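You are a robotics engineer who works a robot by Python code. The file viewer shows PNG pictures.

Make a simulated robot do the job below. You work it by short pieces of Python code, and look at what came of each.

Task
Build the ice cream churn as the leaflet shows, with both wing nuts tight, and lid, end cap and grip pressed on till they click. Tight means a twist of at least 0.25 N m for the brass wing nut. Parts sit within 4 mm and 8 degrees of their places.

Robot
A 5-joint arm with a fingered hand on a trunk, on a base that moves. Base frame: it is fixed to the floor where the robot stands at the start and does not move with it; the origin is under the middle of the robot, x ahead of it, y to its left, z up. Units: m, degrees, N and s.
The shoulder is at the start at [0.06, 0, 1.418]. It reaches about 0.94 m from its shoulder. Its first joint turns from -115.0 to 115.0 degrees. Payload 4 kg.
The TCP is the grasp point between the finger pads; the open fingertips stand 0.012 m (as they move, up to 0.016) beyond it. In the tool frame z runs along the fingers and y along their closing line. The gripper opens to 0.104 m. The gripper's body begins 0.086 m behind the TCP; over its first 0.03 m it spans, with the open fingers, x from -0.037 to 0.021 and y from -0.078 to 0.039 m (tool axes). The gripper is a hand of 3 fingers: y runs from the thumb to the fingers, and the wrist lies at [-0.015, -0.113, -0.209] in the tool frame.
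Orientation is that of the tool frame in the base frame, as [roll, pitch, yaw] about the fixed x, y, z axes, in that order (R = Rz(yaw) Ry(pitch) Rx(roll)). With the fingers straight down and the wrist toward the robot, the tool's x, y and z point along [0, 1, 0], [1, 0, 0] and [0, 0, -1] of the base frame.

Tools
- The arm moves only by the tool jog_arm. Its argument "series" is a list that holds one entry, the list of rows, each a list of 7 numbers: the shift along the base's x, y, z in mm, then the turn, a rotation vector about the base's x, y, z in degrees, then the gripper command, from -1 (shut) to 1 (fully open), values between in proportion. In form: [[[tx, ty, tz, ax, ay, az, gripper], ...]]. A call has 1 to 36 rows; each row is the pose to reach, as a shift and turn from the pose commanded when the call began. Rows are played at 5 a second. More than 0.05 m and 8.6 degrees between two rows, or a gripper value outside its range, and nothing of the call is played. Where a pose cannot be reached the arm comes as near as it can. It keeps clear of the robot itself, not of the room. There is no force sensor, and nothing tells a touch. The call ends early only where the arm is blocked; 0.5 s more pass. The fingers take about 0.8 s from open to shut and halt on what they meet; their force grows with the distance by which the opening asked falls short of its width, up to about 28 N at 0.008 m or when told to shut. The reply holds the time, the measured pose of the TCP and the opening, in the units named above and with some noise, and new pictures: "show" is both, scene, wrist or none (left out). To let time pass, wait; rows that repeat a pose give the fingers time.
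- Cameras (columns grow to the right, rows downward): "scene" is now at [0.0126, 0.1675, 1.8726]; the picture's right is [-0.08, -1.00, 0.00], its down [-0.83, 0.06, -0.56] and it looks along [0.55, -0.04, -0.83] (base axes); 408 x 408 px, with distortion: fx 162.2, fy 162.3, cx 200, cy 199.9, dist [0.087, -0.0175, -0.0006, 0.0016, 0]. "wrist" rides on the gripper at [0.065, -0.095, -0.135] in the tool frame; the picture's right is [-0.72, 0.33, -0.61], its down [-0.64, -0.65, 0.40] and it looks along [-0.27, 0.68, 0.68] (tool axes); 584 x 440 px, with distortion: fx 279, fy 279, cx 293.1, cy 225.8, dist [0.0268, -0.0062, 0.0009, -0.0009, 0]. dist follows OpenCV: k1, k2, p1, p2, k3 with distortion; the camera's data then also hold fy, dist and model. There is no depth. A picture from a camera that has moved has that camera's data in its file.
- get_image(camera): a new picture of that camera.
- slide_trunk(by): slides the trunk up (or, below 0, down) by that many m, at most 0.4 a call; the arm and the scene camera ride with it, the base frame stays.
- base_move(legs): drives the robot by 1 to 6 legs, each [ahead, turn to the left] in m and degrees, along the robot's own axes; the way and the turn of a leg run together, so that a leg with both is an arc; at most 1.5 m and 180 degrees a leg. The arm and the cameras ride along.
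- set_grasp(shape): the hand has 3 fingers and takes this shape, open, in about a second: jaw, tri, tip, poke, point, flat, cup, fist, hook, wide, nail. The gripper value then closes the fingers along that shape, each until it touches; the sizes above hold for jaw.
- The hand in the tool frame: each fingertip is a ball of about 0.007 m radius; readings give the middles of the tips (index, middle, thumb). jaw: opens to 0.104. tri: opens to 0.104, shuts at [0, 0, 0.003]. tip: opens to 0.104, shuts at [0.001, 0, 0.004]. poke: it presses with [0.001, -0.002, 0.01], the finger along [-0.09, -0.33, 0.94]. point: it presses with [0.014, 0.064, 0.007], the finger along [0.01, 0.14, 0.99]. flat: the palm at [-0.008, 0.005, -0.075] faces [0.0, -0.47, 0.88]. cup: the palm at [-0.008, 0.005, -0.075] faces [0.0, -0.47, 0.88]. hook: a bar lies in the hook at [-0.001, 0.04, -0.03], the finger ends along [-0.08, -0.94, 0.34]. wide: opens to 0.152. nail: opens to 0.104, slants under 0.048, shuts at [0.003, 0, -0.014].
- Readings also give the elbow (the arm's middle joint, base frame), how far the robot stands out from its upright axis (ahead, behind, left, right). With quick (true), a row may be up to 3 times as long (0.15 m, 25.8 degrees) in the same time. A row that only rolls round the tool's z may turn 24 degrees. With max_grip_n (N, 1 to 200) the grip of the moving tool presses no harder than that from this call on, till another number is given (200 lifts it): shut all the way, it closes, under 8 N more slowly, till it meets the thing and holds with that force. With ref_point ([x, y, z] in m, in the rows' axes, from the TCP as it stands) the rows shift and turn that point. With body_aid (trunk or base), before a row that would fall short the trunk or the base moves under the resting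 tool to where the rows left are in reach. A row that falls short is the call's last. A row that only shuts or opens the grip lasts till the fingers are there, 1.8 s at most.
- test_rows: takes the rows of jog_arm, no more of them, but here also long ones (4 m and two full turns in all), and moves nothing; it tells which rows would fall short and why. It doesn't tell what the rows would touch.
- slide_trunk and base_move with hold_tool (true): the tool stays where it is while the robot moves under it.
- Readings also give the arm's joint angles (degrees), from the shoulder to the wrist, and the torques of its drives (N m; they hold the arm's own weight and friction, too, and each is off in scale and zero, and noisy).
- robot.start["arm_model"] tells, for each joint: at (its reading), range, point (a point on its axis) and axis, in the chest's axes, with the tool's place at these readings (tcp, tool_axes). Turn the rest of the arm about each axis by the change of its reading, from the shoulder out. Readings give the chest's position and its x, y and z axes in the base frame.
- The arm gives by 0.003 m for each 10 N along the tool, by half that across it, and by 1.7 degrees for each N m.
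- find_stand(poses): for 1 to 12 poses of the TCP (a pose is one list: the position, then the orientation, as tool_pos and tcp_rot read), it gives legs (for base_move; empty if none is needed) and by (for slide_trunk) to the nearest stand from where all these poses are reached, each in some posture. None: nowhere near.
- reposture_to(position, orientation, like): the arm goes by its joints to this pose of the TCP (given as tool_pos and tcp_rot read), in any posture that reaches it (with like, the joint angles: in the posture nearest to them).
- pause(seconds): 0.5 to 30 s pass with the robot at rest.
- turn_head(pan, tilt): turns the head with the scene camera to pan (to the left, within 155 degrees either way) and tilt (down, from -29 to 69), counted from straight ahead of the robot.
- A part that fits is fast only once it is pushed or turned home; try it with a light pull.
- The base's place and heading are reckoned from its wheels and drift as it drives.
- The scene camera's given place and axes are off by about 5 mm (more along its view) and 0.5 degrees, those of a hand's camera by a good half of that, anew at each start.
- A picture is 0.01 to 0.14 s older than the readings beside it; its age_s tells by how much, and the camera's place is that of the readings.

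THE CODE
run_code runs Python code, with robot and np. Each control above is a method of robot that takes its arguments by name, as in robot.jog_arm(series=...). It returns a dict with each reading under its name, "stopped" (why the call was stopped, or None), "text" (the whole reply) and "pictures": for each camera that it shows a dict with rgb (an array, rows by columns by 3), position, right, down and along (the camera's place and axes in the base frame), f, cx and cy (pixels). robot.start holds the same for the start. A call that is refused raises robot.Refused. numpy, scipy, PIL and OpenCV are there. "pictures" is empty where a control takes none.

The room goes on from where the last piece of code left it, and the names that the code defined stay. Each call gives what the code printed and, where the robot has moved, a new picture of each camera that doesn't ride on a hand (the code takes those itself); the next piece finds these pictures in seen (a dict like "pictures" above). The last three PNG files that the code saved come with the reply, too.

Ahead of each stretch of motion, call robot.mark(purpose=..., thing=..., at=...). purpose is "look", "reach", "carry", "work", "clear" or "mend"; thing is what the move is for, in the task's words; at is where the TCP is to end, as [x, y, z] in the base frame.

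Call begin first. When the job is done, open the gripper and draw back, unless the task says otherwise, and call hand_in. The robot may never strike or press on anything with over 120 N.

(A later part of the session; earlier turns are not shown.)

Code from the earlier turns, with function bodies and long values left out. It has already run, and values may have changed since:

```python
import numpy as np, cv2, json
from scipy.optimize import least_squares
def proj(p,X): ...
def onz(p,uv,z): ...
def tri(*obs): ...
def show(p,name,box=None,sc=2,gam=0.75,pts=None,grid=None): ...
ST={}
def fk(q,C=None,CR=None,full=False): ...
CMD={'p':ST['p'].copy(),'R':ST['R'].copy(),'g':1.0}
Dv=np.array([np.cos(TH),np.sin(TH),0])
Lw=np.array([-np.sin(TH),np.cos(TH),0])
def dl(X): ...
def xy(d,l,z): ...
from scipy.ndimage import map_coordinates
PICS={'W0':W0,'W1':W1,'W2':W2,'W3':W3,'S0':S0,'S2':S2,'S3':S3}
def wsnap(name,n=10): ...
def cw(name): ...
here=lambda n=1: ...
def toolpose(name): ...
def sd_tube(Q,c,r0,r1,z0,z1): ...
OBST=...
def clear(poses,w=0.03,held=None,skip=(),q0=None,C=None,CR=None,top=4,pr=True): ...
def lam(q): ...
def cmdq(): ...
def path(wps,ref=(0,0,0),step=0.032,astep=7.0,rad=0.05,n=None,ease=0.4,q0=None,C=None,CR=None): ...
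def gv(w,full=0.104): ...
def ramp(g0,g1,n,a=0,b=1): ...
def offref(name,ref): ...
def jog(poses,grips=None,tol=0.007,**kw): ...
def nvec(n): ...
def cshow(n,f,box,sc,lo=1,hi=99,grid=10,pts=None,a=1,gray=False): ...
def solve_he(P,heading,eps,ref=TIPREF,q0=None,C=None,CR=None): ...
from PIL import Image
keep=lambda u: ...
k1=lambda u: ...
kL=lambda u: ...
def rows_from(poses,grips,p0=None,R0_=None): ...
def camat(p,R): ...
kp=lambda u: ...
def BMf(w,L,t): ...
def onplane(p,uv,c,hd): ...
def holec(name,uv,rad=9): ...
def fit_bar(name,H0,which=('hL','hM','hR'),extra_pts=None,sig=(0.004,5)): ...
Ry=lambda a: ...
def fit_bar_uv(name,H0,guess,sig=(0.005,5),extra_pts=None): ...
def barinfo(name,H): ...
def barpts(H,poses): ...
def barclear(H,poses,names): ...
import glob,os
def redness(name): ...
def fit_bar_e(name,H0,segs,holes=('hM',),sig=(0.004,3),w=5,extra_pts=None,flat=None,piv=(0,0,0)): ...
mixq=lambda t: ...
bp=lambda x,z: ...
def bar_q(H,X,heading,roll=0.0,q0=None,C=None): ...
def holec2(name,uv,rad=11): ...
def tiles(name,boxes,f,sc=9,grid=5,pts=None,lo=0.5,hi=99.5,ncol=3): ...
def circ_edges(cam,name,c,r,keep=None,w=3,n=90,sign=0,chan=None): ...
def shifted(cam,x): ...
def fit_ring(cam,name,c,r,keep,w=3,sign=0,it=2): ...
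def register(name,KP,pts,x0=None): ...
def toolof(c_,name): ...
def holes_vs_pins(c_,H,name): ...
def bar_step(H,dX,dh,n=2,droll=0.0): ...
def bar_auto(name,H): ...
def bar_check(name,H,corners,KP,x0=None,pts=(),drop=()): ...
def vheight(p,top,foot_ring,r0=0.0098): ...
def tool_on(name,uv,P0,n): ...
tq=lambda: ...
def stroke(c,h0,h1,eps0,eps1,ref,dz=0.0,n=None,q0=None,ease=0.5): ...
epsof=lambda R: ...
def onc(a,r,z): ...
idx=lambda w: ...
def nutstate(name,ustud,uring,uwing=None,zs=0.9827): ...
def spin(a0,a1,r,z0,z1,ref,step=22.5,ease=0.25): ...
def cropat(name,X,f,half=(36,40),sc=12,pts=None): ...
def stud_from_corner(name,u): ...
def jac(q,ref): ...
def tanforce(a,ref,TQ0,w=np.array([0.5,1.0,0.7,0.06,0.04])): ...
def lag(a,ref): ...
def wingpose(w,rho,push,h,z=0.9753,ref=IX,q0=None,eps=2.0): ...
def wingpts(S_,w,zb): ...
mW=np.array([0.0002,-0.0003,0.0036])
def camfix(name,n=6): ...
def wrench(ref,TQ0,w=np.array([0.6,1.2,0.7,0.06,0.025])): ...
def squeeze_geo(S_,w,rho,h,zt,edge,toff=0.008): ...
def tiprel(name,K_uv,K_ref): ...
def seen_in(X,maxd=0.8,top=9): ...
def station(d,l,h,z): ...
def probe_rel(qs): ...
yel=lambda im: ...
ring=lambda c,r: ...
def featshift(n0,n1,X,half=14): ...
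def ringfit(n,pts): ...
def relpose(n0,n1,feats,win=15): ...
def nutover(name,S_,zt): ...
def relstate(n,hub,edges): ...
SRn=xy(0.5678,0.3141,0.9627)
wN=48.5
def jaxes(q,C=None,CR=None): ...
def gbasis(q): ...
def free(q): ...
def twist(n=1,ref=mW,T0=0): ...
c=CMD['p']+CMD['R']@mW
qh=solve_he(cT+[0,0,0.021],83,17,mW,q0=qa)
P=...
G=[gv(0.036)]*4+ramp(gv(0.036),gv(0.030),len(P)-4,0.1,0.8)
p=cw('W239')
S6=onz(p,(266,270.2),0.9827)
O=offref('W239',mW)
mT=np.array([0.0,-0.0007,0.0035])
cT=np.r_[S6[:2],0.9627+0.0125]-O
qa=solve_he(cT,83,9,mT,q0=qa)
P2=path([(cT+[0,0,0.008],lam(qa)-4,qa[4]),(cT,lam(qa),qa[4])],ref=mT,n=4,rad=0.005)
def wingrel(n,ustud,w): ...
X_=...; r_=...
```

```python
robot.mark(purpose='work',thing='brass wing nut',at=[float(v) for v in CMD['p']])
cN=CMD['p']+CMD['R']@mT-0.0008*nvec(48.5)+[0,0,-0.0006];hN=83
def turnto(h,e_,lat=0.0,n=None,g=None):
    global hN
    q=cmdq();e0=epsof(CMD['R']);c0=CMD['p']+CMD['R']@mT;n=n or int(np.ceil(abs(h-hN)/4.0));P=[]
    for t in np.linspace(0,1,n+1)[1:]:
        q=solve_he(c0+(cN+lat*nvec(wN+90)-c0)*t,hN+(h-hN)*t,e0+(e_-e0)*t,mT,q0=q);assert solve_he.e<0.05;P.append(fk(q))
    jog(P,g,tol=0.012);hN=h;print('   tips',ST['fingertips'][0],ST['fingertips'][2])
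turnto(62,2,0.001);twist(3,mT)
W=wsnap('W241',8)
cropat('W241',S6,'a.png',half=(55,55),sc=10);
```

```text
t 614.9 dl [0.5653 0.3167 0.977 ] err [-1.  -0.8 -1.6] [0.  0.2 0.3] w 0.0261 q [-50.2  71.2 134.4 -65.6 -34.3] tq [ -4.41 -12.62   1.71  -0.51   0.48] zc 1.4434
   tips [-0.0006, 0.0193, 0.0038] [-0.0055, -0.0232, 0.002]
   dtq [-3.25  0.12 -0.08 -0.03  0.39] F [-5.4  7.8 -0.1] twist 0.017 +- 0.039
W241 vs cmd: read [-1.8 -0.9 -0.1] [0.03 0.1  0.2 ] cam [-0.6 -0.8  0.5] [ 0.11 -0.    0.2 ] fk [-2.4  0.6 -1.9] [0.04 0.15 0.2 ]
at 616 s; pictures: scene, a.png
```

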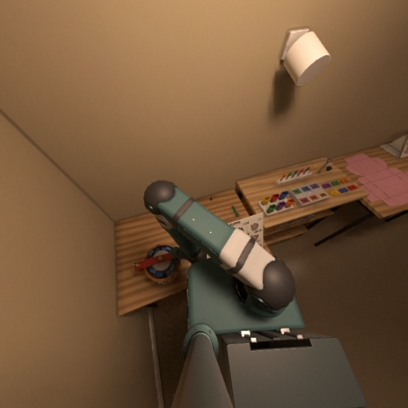

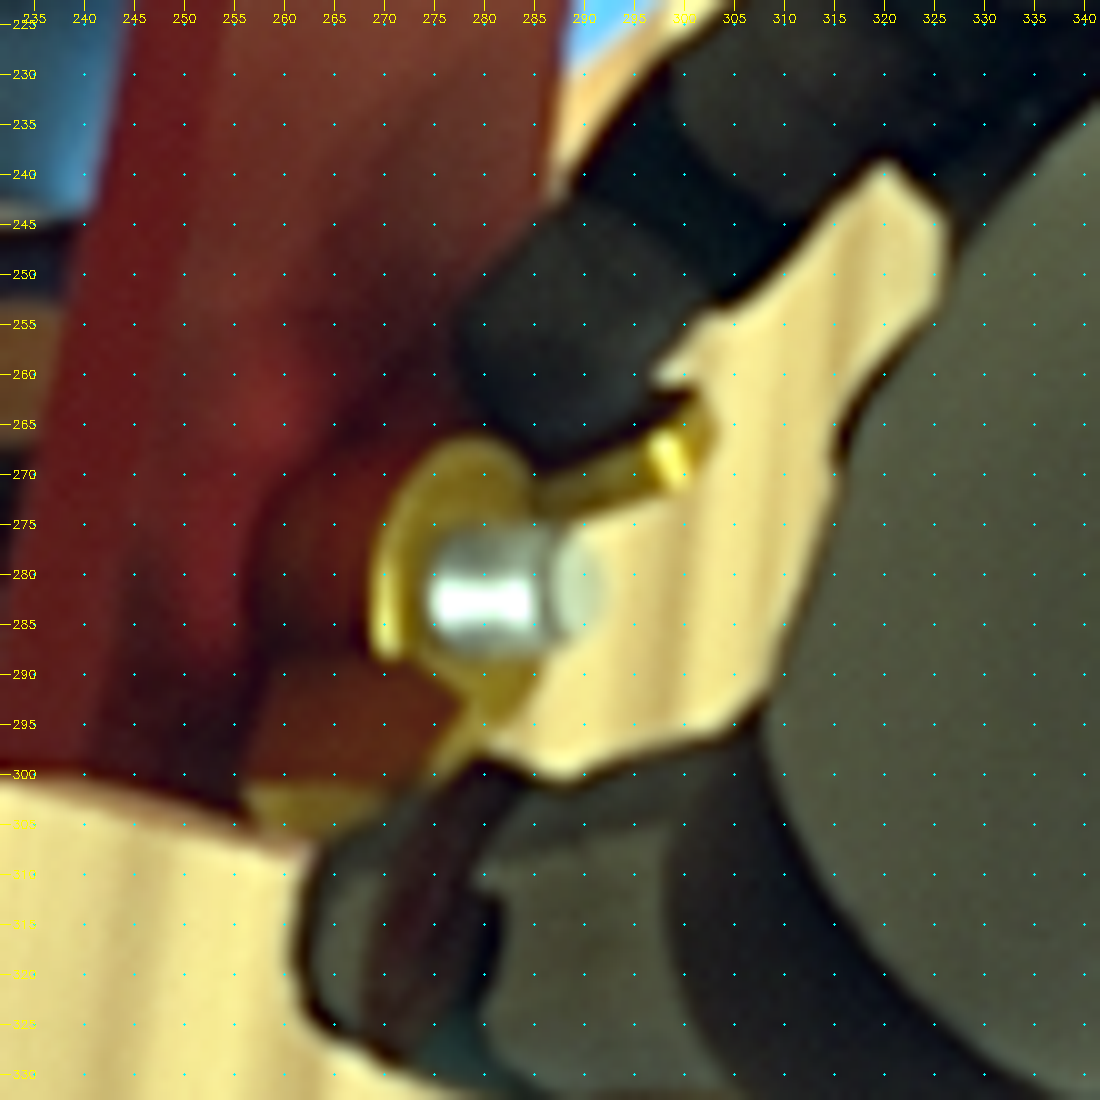

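```python
turnto(58,1,-0.002,n=3);twist(3,mT)
W=wsnap('W242',8)
cropat('W242',S6,'a.png',half=(55,55),sc=10);
```

```text
t 617.1 dl [0.5658 0.3165 0.9782] err [-2.5  1.5 -0.5] [-0.1  0.3  0.5] w 0.0269 q [-49.5  71.  134.3 -65.1 -30.3] tq [  0.36 -14.99   0.61  -1.13   0.12] zc 1.4454
   tips [0.0016, 0.0186, 0.0037] [-0.0087, -0.0223, 0.0024]
   dtq [ 0.15 -1.8  -1.   -0.53  0.18] F [1.3 1.2 1.4] twist 0.238 +- 0.039
W242 vs cmd: read [-2.5  1.5 -0.5] [-0.21  0.12  0.68] cam [-2.4  2.1  0.1] [-0.24  0.1   0.73] fk [-2.9  1.9  0.1] [-0.15  0.14  0.67]
at 618 s; pictures: scene, a.png
```

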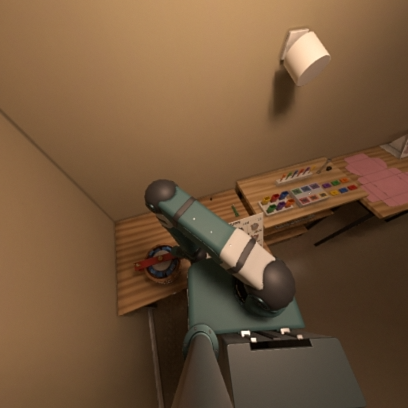

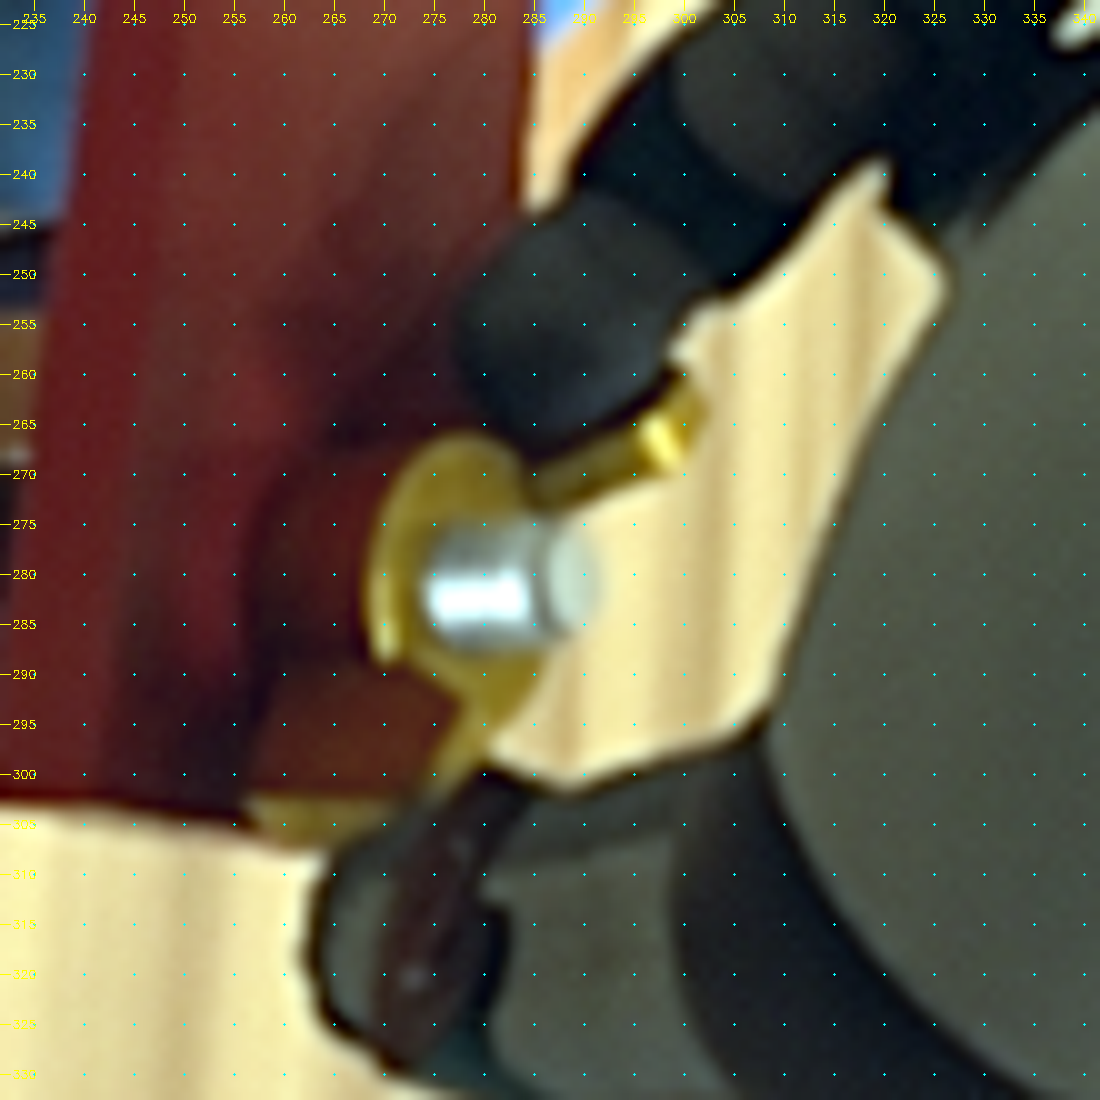

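```python
turnto(50,0,-0.0005,n=3);twist(3,mT)
W=wsnap('W243',8)
T=[]
for n in('W242','W243'): cshow(n,'t1.png',(235,235,320,325),10,lo=0.3,hi=97,grid=5);T.append(np.array(Image.open('t1.png')))
os.remove('t1.png');Image.fromarray(np.hstack(T)).save('a.png')
```

```text
t 619.2 dl [0.5651 0.3191 0.9788] err [-2.   3.2  0. ] [-0.2  0.2  0.9] w 0.0264 q [-48.8  70.3 134.  -63.  -21. ] tq [ -0.1  -14.7    0.15  -1.01   0.28] zc 1.4454
   tips [0.0015, 0.0183, 0.0034] [-0.0117, -0.0222, 0.0018]
   dtq [-0.17 -1.24 -0.82 -0.32  0.29] F [0.4 1.9 0.3] twist 0.300 +- 0.038
W243 vs cmd: read [-2.   3.   0.1] [-0.22  0.08  0.66] cam [-1.   3.7 -1.4] [-0.05  0.11  0.82] fk [-2.8  2.5 -0.2] [-0.12  0.15  0.66]
at 620 s; pictures: scene, a.png
```

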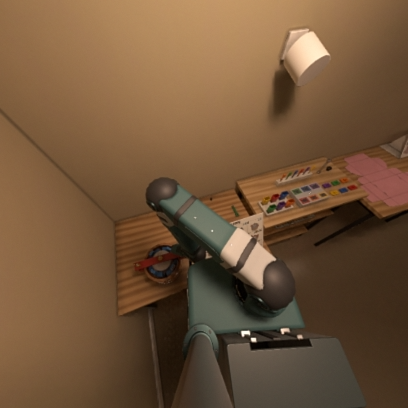

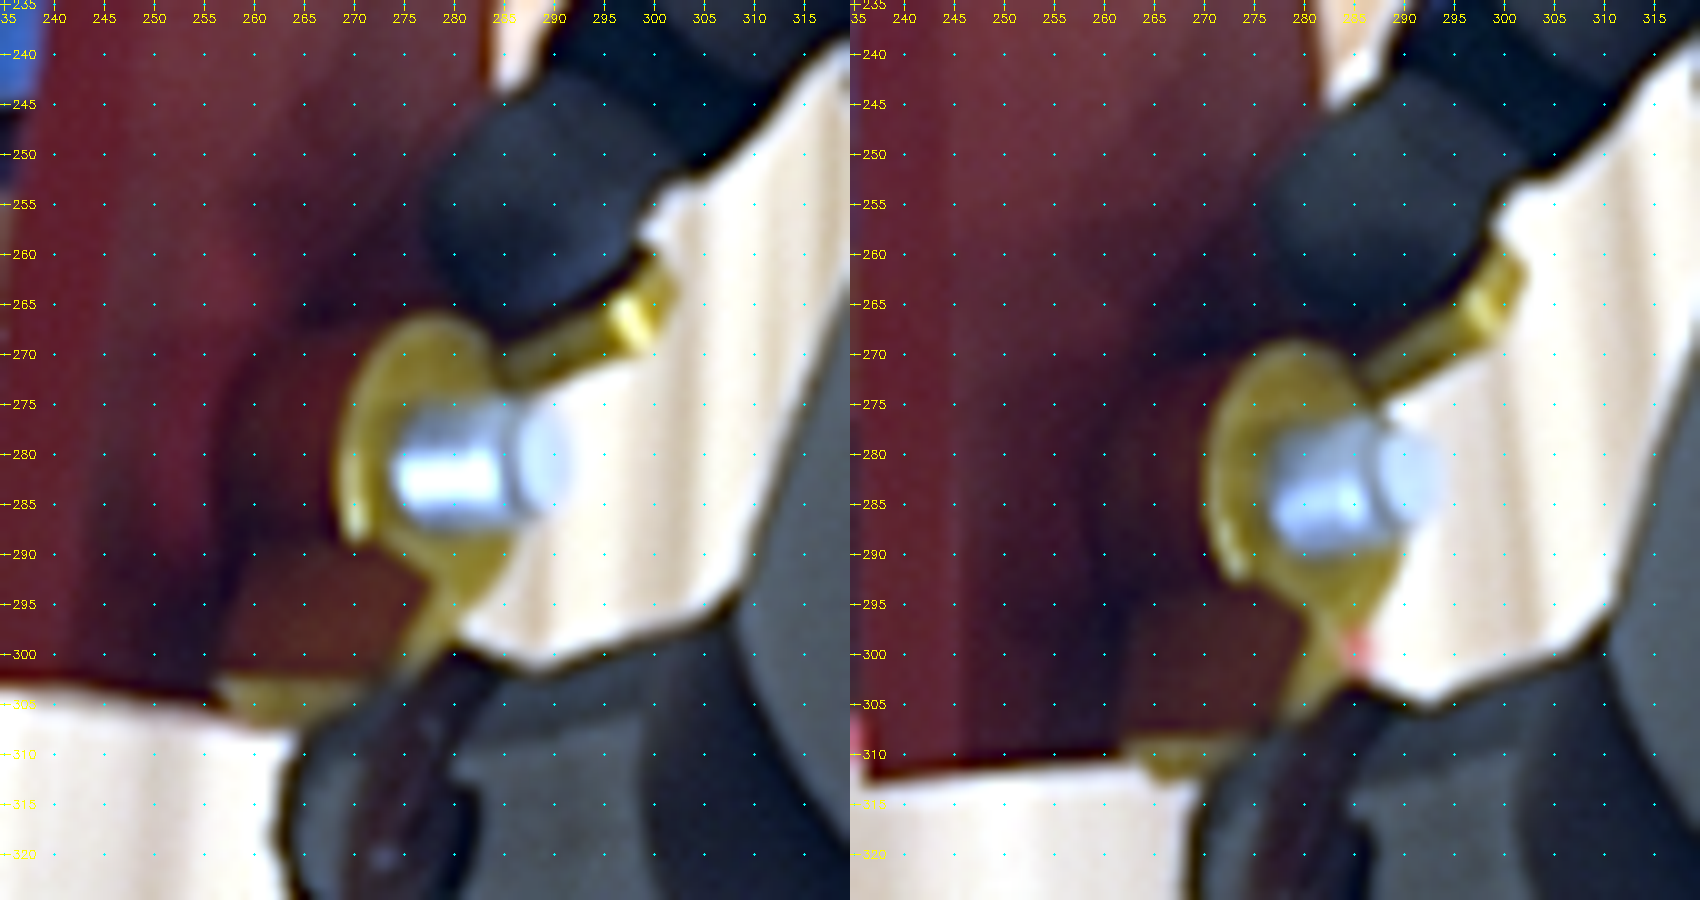

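```python
def bridgehead(n,S_,l0=0.0,l1=0.11):
    p=cw(n);im=PICS[n]['rgb'].astype(float);G=np.log(im[...,1]+5)-np.log(im[...,0]+5);out=[]
    for side in(1,):
        E=[]
        for l_ in np.arange(l0,l1,0.005):
            s=np.arange(0.010,0.028,0.0001);X=np.array([np.r_[S_[:2],0.9627]+l_*nvec(88)+side*d_*nvec(-2) for d_ in s]);U=proj(p,X)
            if U.min()<3 or (U[:,0].max()>276 and U[:,1].max()>215): continue
            g=np.gradient(map_coordinates(G,U[:,::-1].T,order=3,prefilter=False));E.append((l_,s[np.argmax(g)]))
        E=np.array(E);r_=least_squares(lambda k:(k[0]*E[:,0]+k[1]-E[:,1])/0.0002,[0,0.018],loss='cauchy');out.append(88-np.degrees(np.arctan(r_.x[0])))
    return np.round(out[0],1),len(E)
for n,us,uw in(('W239',(266,270.2),(280,265.8)),('W240',(287,283.3),(297.5,277.7)),('W241',(289.3,280.7),(298.6,268.6)),('W242',(289,280.5),(297.7,267)),('W243',(290.6,282),(298,266))):
    p=cw(n);S_=onz(p,us,0.9827);v=dl(onz(p,uw,0.9810))-dl(S_);print(n,dl(S_).round(4),'wing %.1f r %.1f'%(np.degrees(np.arctan2(v[1],v[0])),np.hypot(*v[:2])*1e3),'bridge',bridgehead(n,S_,0.02,0.25))
T=[]
for n,us in(('W239',(266,270.2)),('W241',(289.3,280.7)),('W243',(290.6,282))):
    S_=onz(cw(n),us,0.9827);T.append(cropat(n,S_-[0,0,0.008],'t1.png',half=(36,36),sc=9,pts=proj(cw(n),wingpts(S_,47,0.9627))))
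os.remove('t1.png');Image.fromarray(np.hstack(T)).save('a.png')
```

```text
W239 [0.5668 0.3156 0.9827] wing 45.8 r 15.5 bridge (np.float64(87.8), 34)
W240 [0.5661 0.3137 0.9827] wing 43.2 r 17.6 bridge (np.float64(87.6), 32)
W241 [0.5694 0.3149 0.9827] wing 42.0 r 15.9 bridge (np.float64(87.5), 37)
W242 [0.5684 0.3148 0.9827] wing 42.9 r 15.7 bridge (np.float64(87.7), 38)
W243 [0.5677 0.3156 0.9827] wing 42.8 r 15.6 bridge (np.float64(87.8), 38)
at 620 s; pictures: a.png
```

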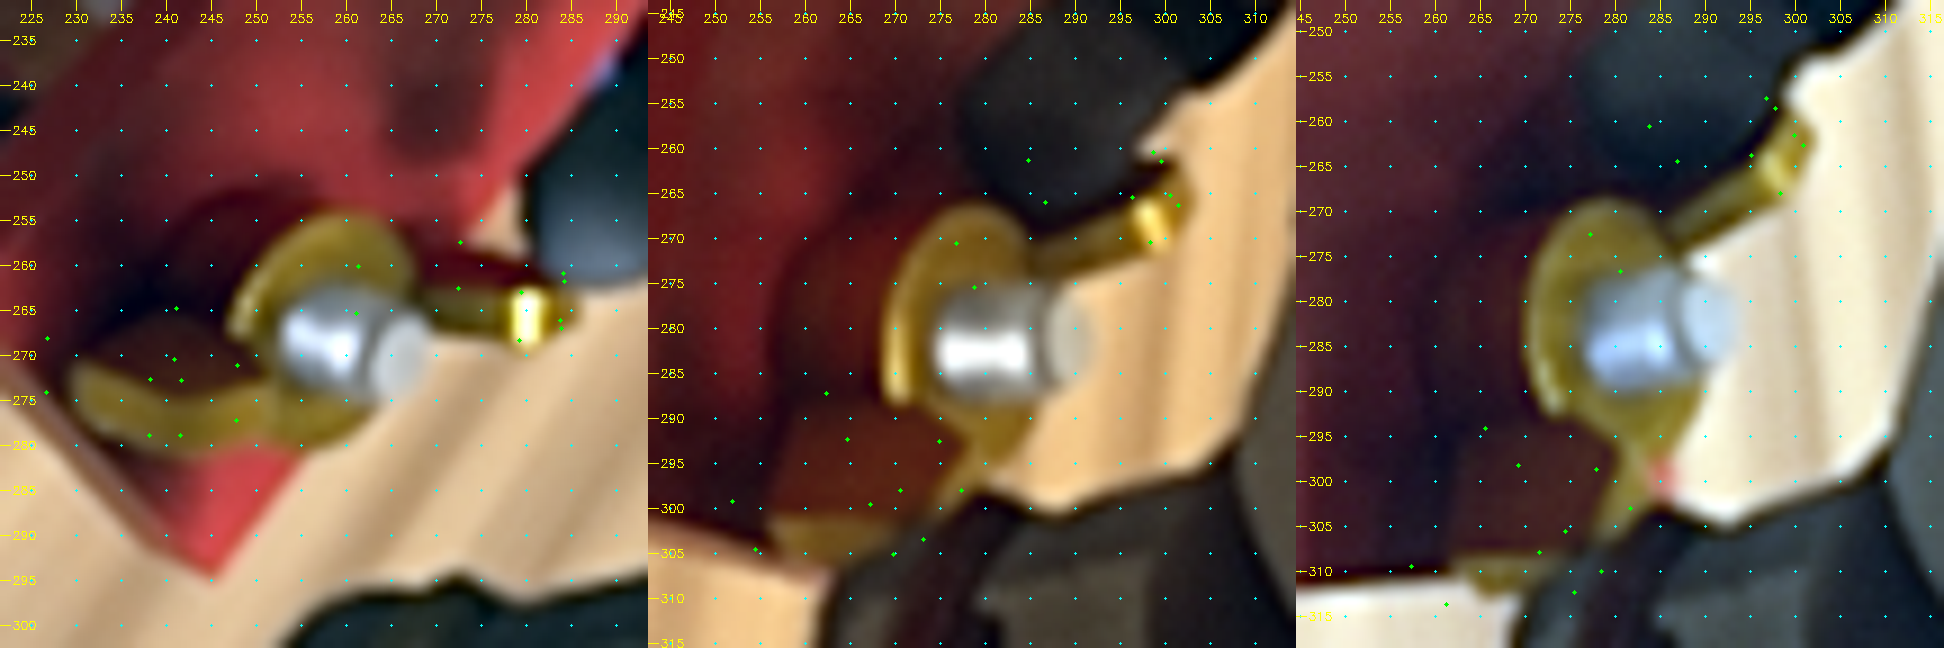

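```python
turnto(43,0,0.0012,n=2);twist(3,mT)
W=wsnap('W244',6)
turnto(72,4,0.0,n=5);twist(1,mT)
W=wsnap('W245',8)
T=[]
for n in('W244','W245'): cshow(n,'t1.png',(235,235,320,325),10,lo=0.3,hi=97,grid=5);T.append(np.array(Image.open('t1.png')))
os.remove('t1.png');Image.fromarray(np.hstack(T)).save('a.png')
show(PICS['W245'],'w.png',sc=2,gam=0.7)
```

```text
t 620.9 dl [0.5632 0.3205 0.9773] err [-2.8  4.  -1.5] [ 0.1 -0.1  0.5] w 0.026 q [-48.1  69.8 133.9 -61.6 -12.6] tq [ -0.61 -14.35   0.76  -0.98   0.36] zc 1.4454
   tips [0.0022, 0.0169, 0.0029] [-0.0143, -0.022, 0.0006]
   dtq [-0.77 -1.09 -0.64 -0.3   0.36] F [-0.8  3.2  0.7] twist 0.289 +- 0.038
W244 vs cmd: read [-1.5  2.5 -1. ] [ 0.18 -0.01  0.31] cam [-2.   2.8 -1. ] [ 0.08 -0.22  0.41] fk [-2.3  2.2  0.1] [ 0.13 -0.07  0.34]
t 623.4 dl [0.5668 0.3166 0.978 ] err [ 0.4 -0.7 -0.4] [-0.2  0.1 -0.2] w 0.0236 q [-51.1  73.1 134.4 -70.1 -46.4] tq [ -1.81 -11.52   3.48  -0.16   0.18] zc 1.4439
   tips [0.0007, 0.017, 0.0032] [-0.004, -0.0162, 0.0009]
   dtq [-2.19  1.78  1.73  0.47  0.23] F [-6.3  3.1  1.1] twist -0.033 +- 0.054
W245 vs cmd: read [ 0.4 -0.7 -0.4] [-0.16  0.1  -0.15] cam [1.8 0.3 0.8] [-0.05  0.04  0.07] fk [ 1.1  0.5 -0.7] [-0.04  0.01 -0.06]
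at 623 s; pictures: scene, a.png, w.png
```

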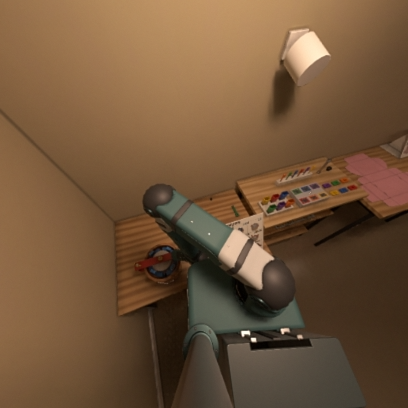

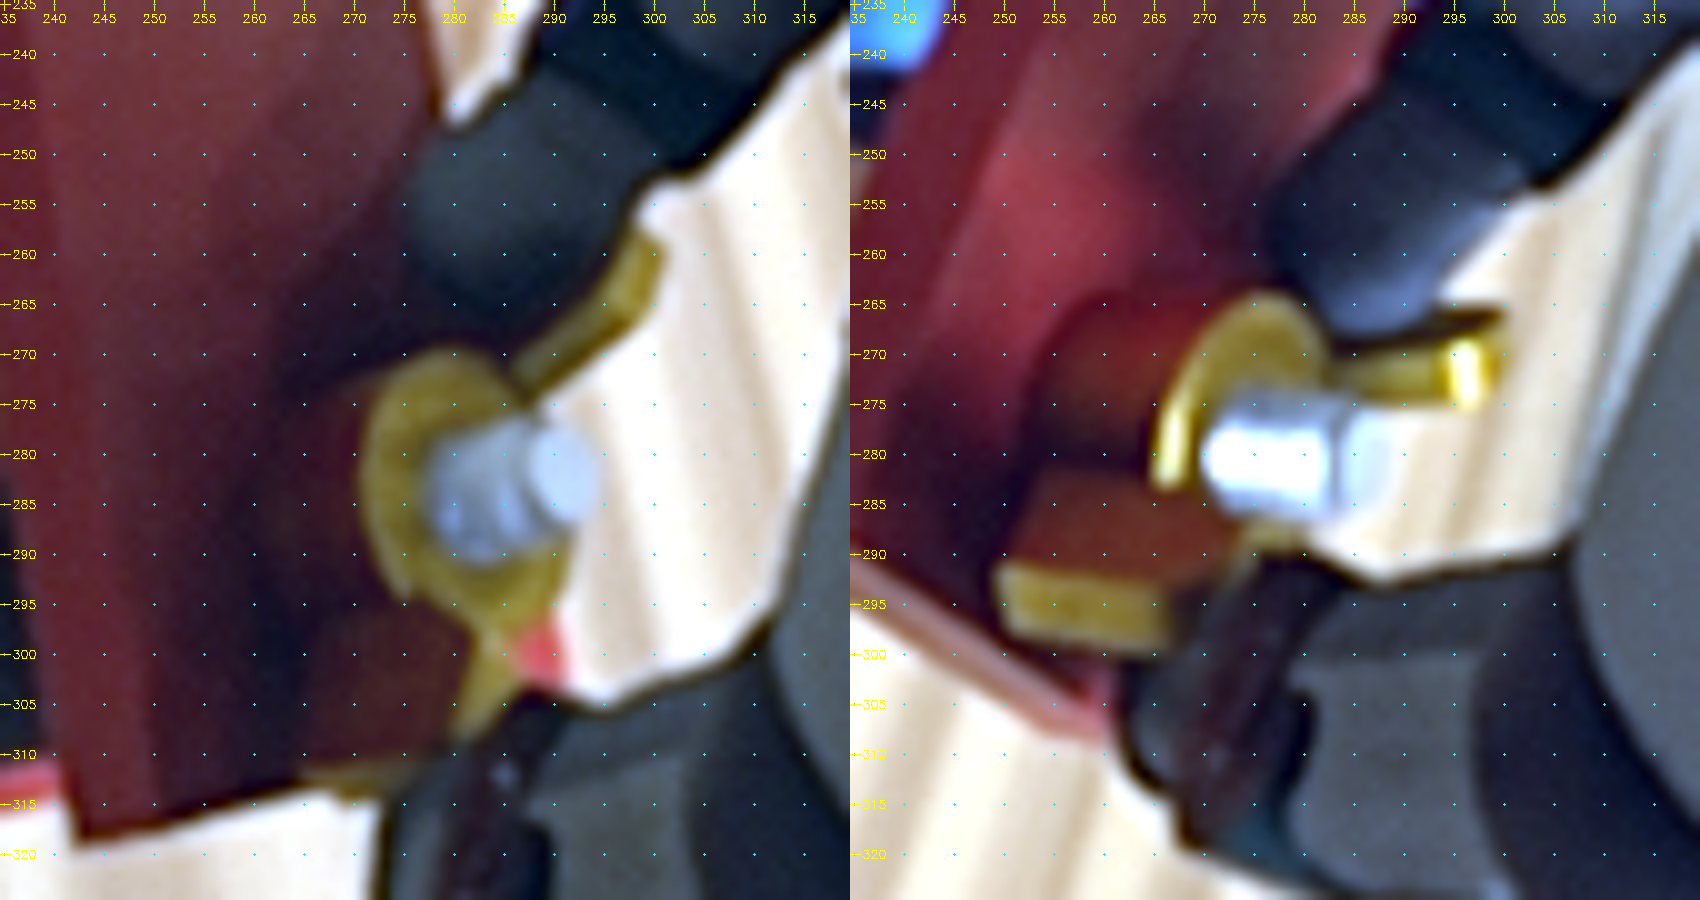

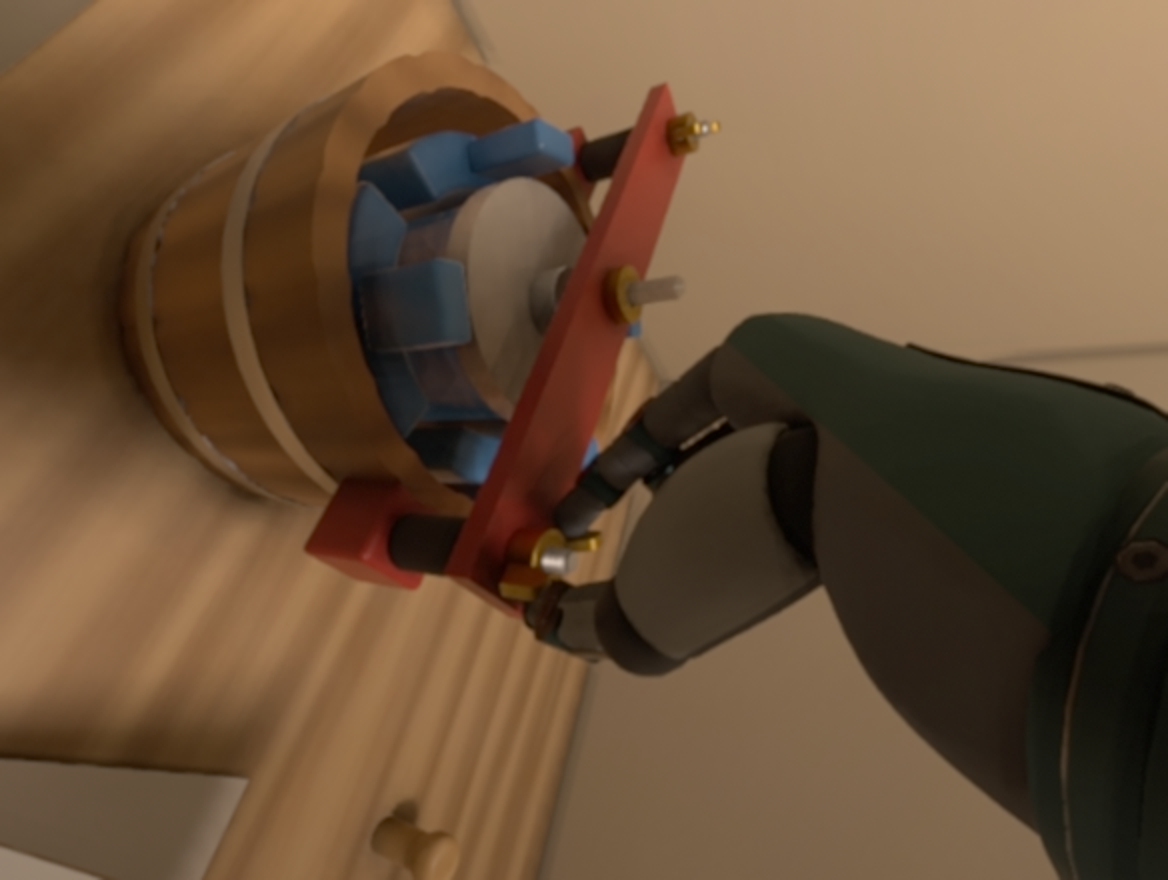

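```python
p=cw('W245');print(dl(onz(p,(311,147),0.9707)))
SLn=xy(0.5774,0.5537,0.9627)
OBST['shaft']=lambda Q:sd_tube(Q,[0.5726,0.4338],0,0.0045,0.9,0.994)
OBST['collar']=lambda Q:sd_tube(Q,[0.5726,0.4338],0,0.0121,0.962,0.971)
OBST['nutL']=lambda Q:sd_tube(Q,[0.5774,0.5537],0,0.021,0.962,0.982)
OBST['nutR']=lambda Q:sd_tube(Q,[0.5675,0.3148],0,0.021,0.962,0.982)
c=CMD['p']+CMD['R']@mT;q0=cmdq()
cT=SLn+[0,0,0.0125];qa=solve_he(cT,93,8,mT,q0=[-72,70,105,-40,-45]);print(qa,solve_he.e,lam(qa),np.degrees(np.arcsin(fk(qa)[1][2,0])))
P=here(2)+path([(c+[0,0,0.048]+0.004*Lw,lam(q0)-7,q0[4]),(cT+[0,0,0.048],lam(qa),qa[4]),(cT+[0,0,0.022],lam(qa),qa[4])],ref=mT,rad=0.03,ease=0.6,step=0.03)
print(len(P));clear(P[4:],0.04,skip=('bridge',),top=6)
G=[gv(0.042)]*6+ramp(gv(0.042),gv(0.030),len(P)-6,0.2,0.8)
print(robot.test_rows(series=[rows_from(P,G)])['text'][:200])
```

```text
[0.5675 0.4314 0.9707]
[-72.0545  68.0749 106.5385 -32.2008 -46.1199] 1.1460255324827901e-13 37.587395601993705 -26.045454526912028
12
clear: [('nutL', 18, 7, [0.001, 0.032, -0.01]), ('shaft', 28, 1, [0.001, 0.032, -0.01]), ('studL', 30, 7, [0.0, -0.032, -0.01]), ('spacerL', 42, 7, [0.001, 0.032, -0.01]), ('collar', 50, 1, [0.001, 0.032, -0.01]), ('nutR', 50, 0, [0.0, -0.032, -0.01])]
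every row is in reach
fingertips at the last pose, as now bent (base frame): [[0.699, 0.408, 0.993], [0.679, 0.399, 1.053], [0.696, 0.376, 1.002]]
at 623 s; pictures: scene
```

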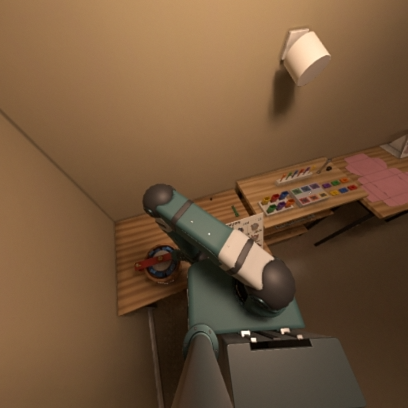

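```python
robot.mark(purpose='reach',thing='brass wing nut',at=[float(v) for v in fk(qa)[0]])
jog(P,G);print(ST['fingertips']);twist(1,mT)
W=wsnap('W246',12)
cropat('W246',SLn+[0,0,0.01],'a.png',half=(55,50),sc=10,pts=proj(cw('W246'),SLn+[0,0,0.02]));
```

```text
t 627.5 dl [0.5749 0.5556 0.9988] err [-0.6  1.1 -1.4] [ 0.1  0.1 -0.3] w 0.0269 q [-72.1  64.5 108.9 -31.1 -45.8] tq [  0.38 -16.63  -2.85  -0.5   -0.04] zc 1.4447
[[0.0016, 0.0221, 0.0034], [-0.0091, -0.0042, -0.0474], [-0.0002, -0.0225, 0.0037]]
   dtq [ 0.    0.04 -0.05  0.08  0.02] F [-0.   0.  -0.4] twist 0.016 +- 0.043
W246 vs cmd: read [-0.6  1.1 -1.4] [ 0.12  0.13 -0.29] cam [ 0.6  2.2 -0.8] [ 0.15  0.16 -0.11] fk [0.4 1.8 1. ] [ 0.2   0.02 -0.2 ]
at 628 s; pictures: scene, a.png
```

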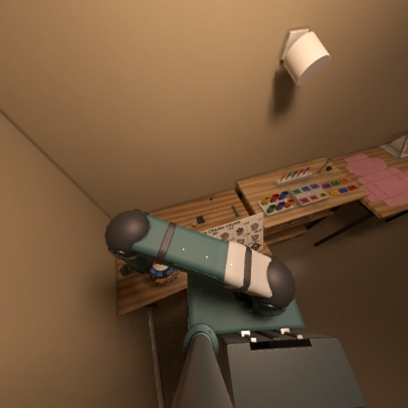

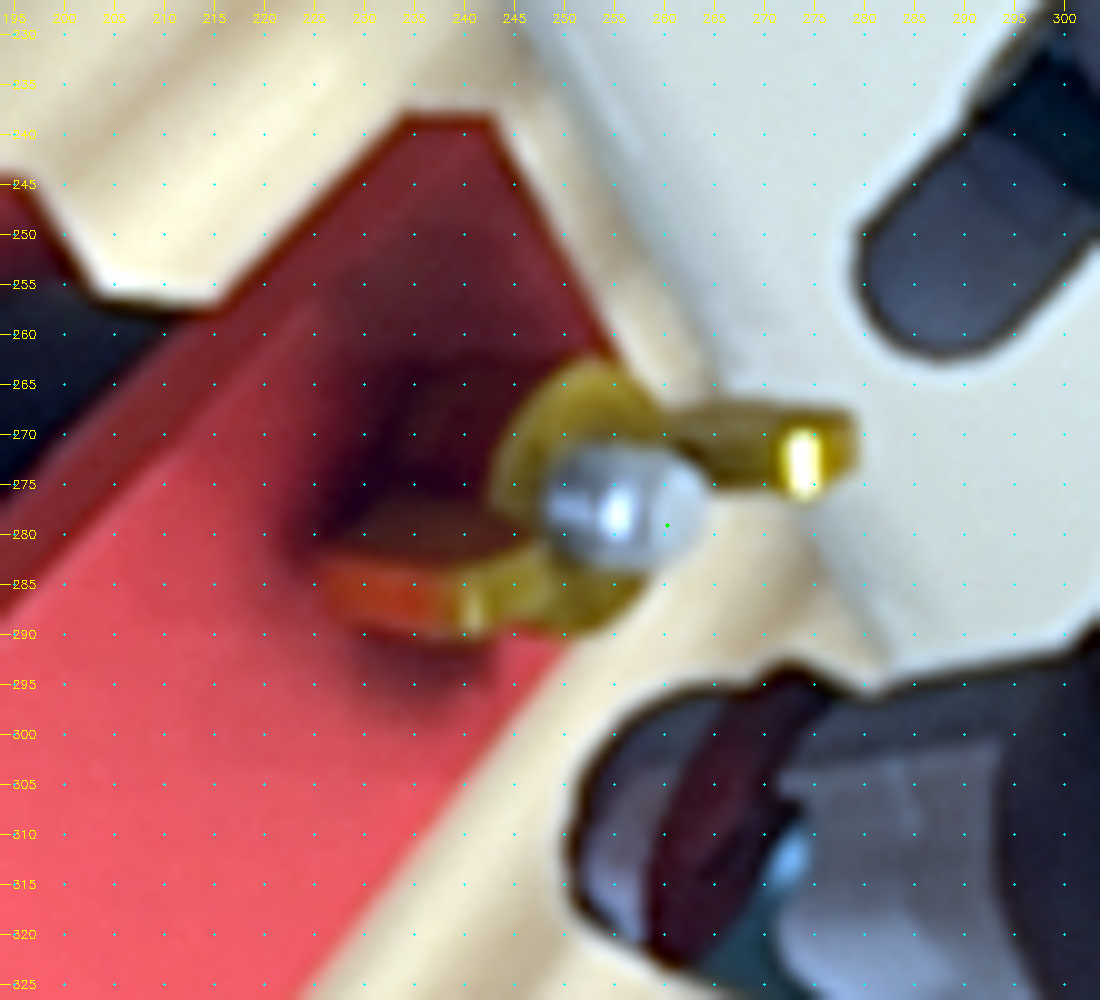

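```python
p=cw('W246');S6=onz(p,(261.3,278),0.9827);v=dl(onz(p,(274,273),0.981))-dl(onz(p,(240.5,287),0.981));wN=np.degrees(np.arctan2(v[1],v[0]));print(dl(S6),'wing',wN,np.hypot(*v[:2]))
O=offref('W246',mT);print(O);wN=58.5
cT=np.r_[S6[:2],0.9627+0.012]-O-0.0012*nvec(wN+90)
qa=solve_he(cT,93,7,mT,q0=qa)
P2=path([(cT+[0,0,0.008],lam(qa),qa[4]),(cT,lam(qa),qa[4])],ref=mT,n=4,rad=0.005)
jog(P2,[gv(0.030)]*3+[gv(0.024)]);print(ST['fingertips']);twist(1,mT)
W=wsnap('W247',8)
robot.mark(purpose='work',thing='brass wing nut',at=[float(v) for v in CMD['p']])
cN=cT.copy();hN=93
turnto(73,1,0.0);twist(3,mT)
W=wsnap('W248',8)
T=[]
for n in('W247','W248'): cshow(n,'t1.png',(235,235,320,325),10,lo=0.3,hi=97,grid=5);T.append(np.array(Image.open('t1.png')))
os.remove('t1.png');Image.fromarray(np.hstack(T)).save('a.png')
```

```text
[0.5776 0.5549 0.9827] wing 58.38867112290903 0.0332318239840268
[ 0.0006  0.0022 -0.0008]
t 628.7 dl [0.5759 0.5524 0.977 ] err [-1.1 -0.3 -1.5] [-0.2  0.3 -0.1] w 0.0233 q [-71.9  68.4 107.3 -34.5 -46.4] tq [  0.37 -17.    -2.23  -0.56  -0.06] zc 1.4447
[[-0.0002, 0.0191, 0.0035], [-0.0091, -0.0042, -0.0474], [-0.0005, -0.02, 0.0025]]
   dtq [-0.01 -0.28  0.29  0.03 -0.  ] F [-0.5 -0.7  1.3] twist -0.003 +- 0.044
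W247 vs cmd: read [-1.1 -0.3 -1.5] [-0.17  0.26 -0.12] cam [-0.4 -0.4 -0.2] [-0.09  0.26  0.03] fk [-0.9  0.  -0. ] [-0.08  0.27 -0.07]
t 630.2 dl [0.5753 0.5524 0.9782] err [-2.8  0.2 -0.7] [0.1 0.1 0.1] w 0.0268 q [-70.2  68.  106.7 -32.8 -22. ] tq [  1.61 -17.96  -3.68  -0.88   0.  ] zc 1.4447
   tips [0.0007, 0.019, 0.0042] [-0.0032, -0.0225, 0.0027]
   dtq [ 0.24 -1.1  -0.03 -0.1   0.12] F [-0.4 -0.8  2.7] twist 0.155 +- 0.033
W248 vs cmd: read [-1.6  2.1 -1.8] [0.17 0.04 0.09] cam [-1.   1.7 -1.1] [ 0.14 -0.02  0.26] fk [-1.2  2.1 -1.4] [0.12 0.03 0.17]
at 631 s; pictures: scene, a.png
```

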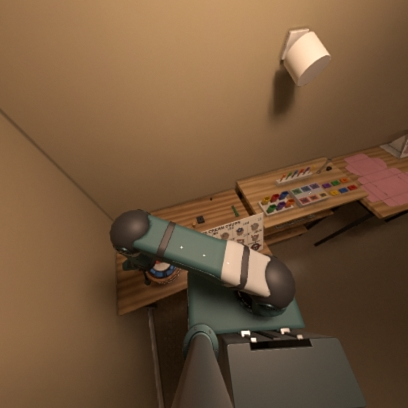

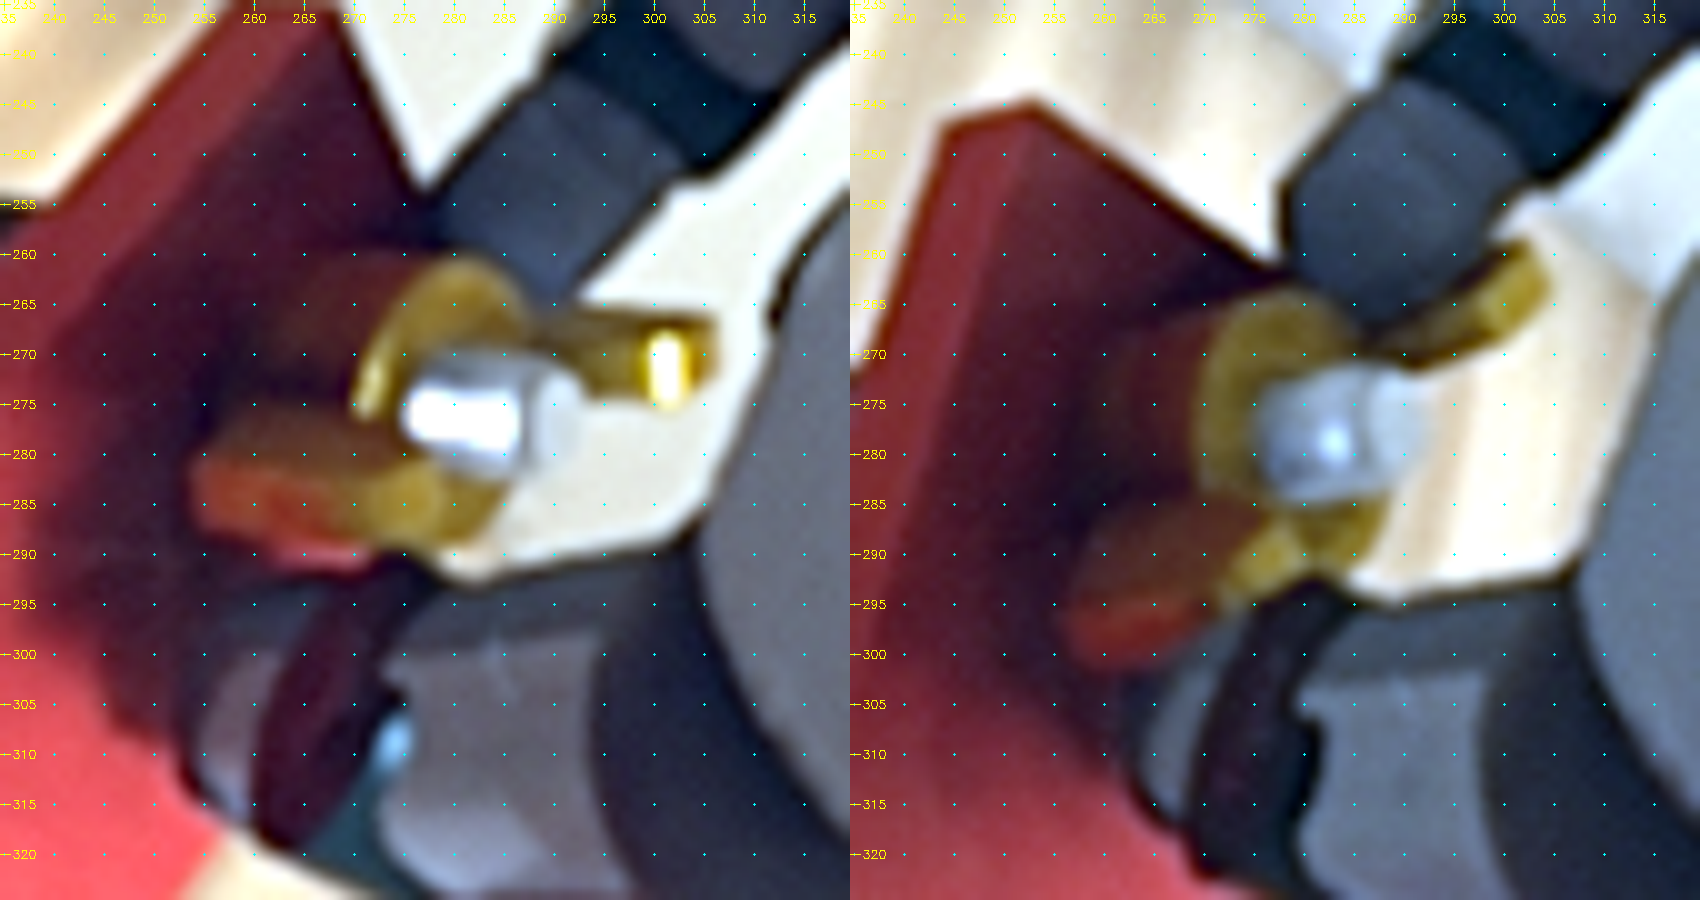

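```python
cN=cN+0.0012*nvec(wN)
turnto(60,0,0.002,n=4);twist(3,mT)
W=wsnap('W249',8)
T=[]
for n in('W248','W249'): cshow(n,'t1.png',(235,235,320,325),10,lo=0.3,hi=97,grid=5);T.append(np.array(Image.open('t1.png')))
os.remove('t1.png');Image.fromarray(np.hstack(T)).save('a.png')
```

```text
t 632.5 dl [0.5753 0.5563 0.9784] err [-1.9  2.  -0.6] [0.1 0.1 0.4] w 0.0237 q [-69.4  67.9 106.1 -31.2  -6.9] tq [ -1.85 -16.79  -2.24  -0.58   0.21] zc 1.4441
   tips [0.0012, 0.0171, 0.0042] [-0.009, -0.0201, 0.0024]
   dtq [-1.06 -0.31  0.42  0.03  0.2 ] F [-2.6  0.3  1.8] twist 0.131 +- 0.032
W249 vs cmd: read [-4.6  0.5  0.8] [-0.07  0.07  0.29] cam [-1.1  1.9 -0.1] [0.01 0.03 0.43] fk [-2.5  1.2 -0.3] [-0.11  0.07  0.3 ]
at 634 s; pictures: scene, a.png
```

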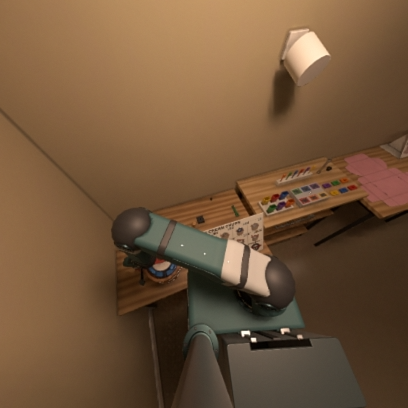

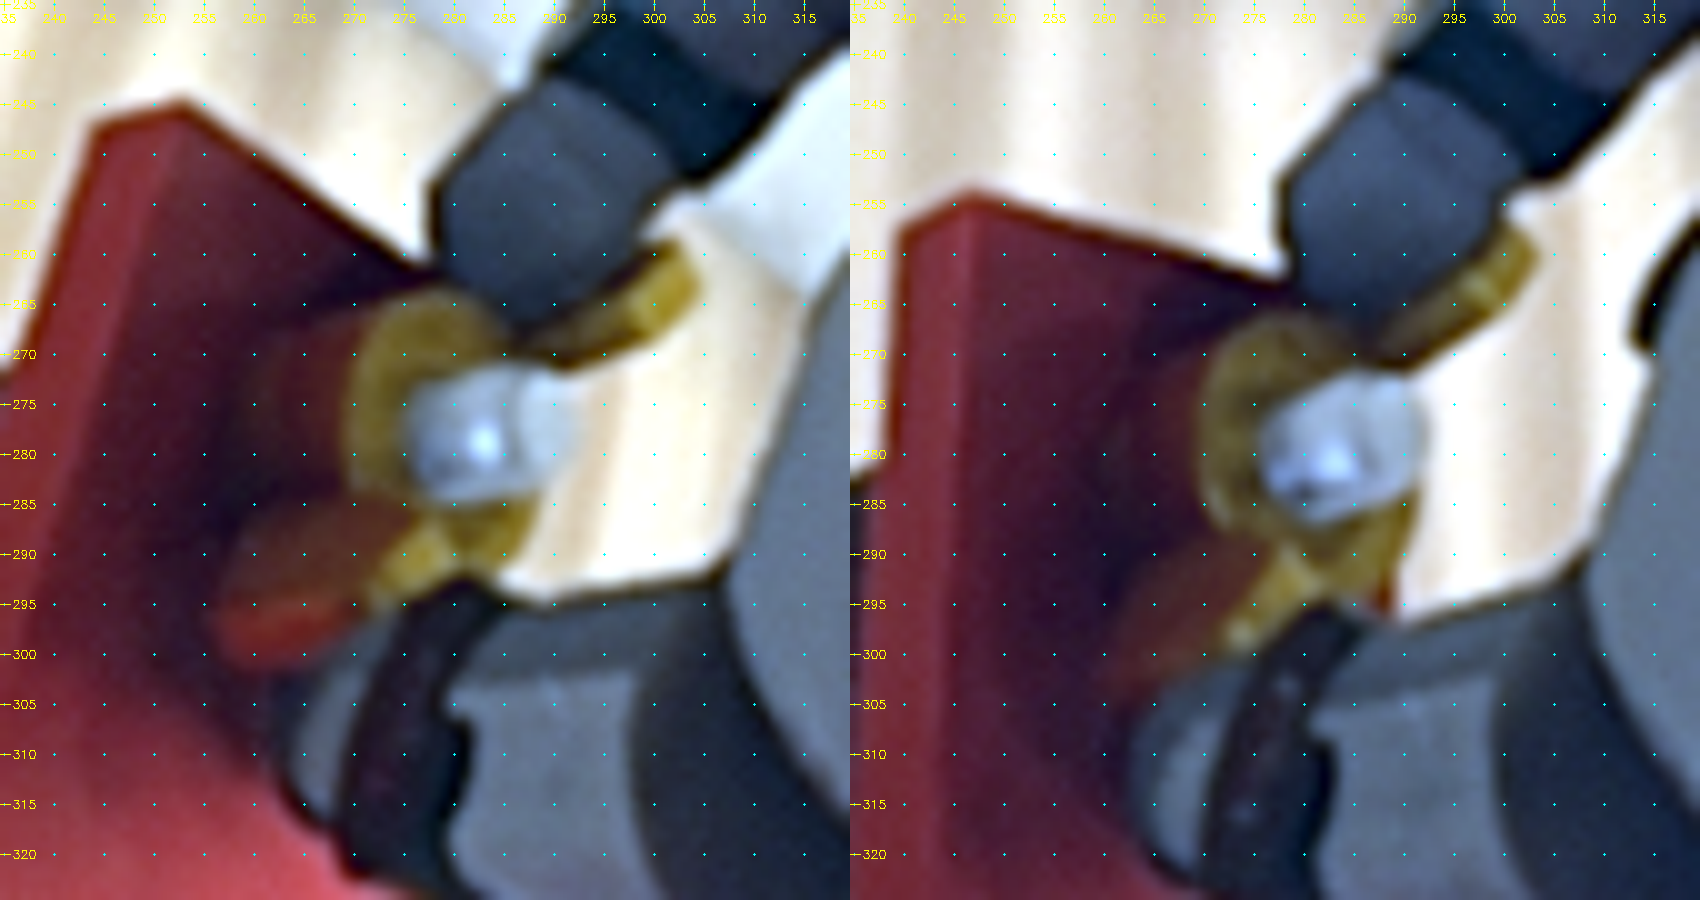

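```python
def bridgehead2(n,S_):
    p=cw(n);im=PICS[n]['rgb'].astype(float);G=np.log(im[...,1]+5)-np.log(im[...,0]+5);E=[]
    for l_ in np.arange(-0.12,-0.035,0.004):
        s=np.arange(0.010,0.028,0.0001);X=np.array([np.r_[S_[:2],0.9627]+l_*nvec(88)+d_*nvec(-2) for d_ in s]);U=proj(p,X)
        if U[:,1].max()>436 or U[:,1].min()<335: continue
        g=np.gradient(map_coordinates(G,U[:,::-1].T,order=3,prefilter=False));E.append((l_,s[np.argmax(g)]))
    E=np.array(E);r_=least_squares(lambda k:(k[0]*E[:,0]+k[1]-E[:,1])/0.0002,[0,0.018],loss='cauchy');return round(88-np.degrees(np.arctan(r_.x[0])),1),len(E)
T=[]
for n,us,uf,un in(('W246',(261.3,278),(274,273),(240.5,287)),('W247',(290.3,276.8),(301.3,271.7),(268.5,286.5)),('W248',(289.5,276.8),(299,266),(271.5,294.7)),('W249',(288.8,277.3),(297.5,264),(273.7,298))):
    p=cw(n);S_=onz(p,us,0.9827);v=dl(onz(p,uf,0.981))-dl(onz(p,un,0.981));w_=np.degrees(np.arctan2(v[1],v[0]));print(n,'wing %.1f len %.1f'%(w_,np.hypot(*v[:2])*1e3),bridgehead2(n,S_));wingrel(n,us,w_)
    T.append(cropat(n,S_-[0,0,0.008],'t1.png',half=(36,36),sc=9,pts=proj(p,wingpts(S_,58,0.9627))))
os.remove('t1.png');Image.fromarray(np.vstack([np.hstack(T[:2]),np.hstack(T[2:])])).save('a.png')
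```

```text
W246 wing 58.4 len 33.2 (np.float64(90.1), 13)
W246 [0.5776 0.5549 0.9827]  index along 18.5 off 14.7 z 29.9 | thumb along 16.8 off 11.7 z 36.6 |
W247 wing 57.5 len 36.1 (np.float64(89.6), 12)
W247 [0.5789 0.555  0.9827]  index along 12.8 off 9.9 z 10.3 | thumb along 18.8 off 12.5 z 16.2 |
W248 wing 53.8 len 33.4 (np.float64(90.3), 12)
W248 [0.5787 0.5544 0.9827]  index along 14.8 off 7.5 z 10.5 | thumb along 17.3 off 9.4 z 14.2 |
W249 wing 49.1 len 32.5 (np.float64(90.3), 12)
W249 [0.5788 0.5554 0.9827]  index along 17.3 off 7.4 z 12.1 | thumb along 17.4 off 8.3 z 14.4 |
at 634 s; pictures: a.png
```

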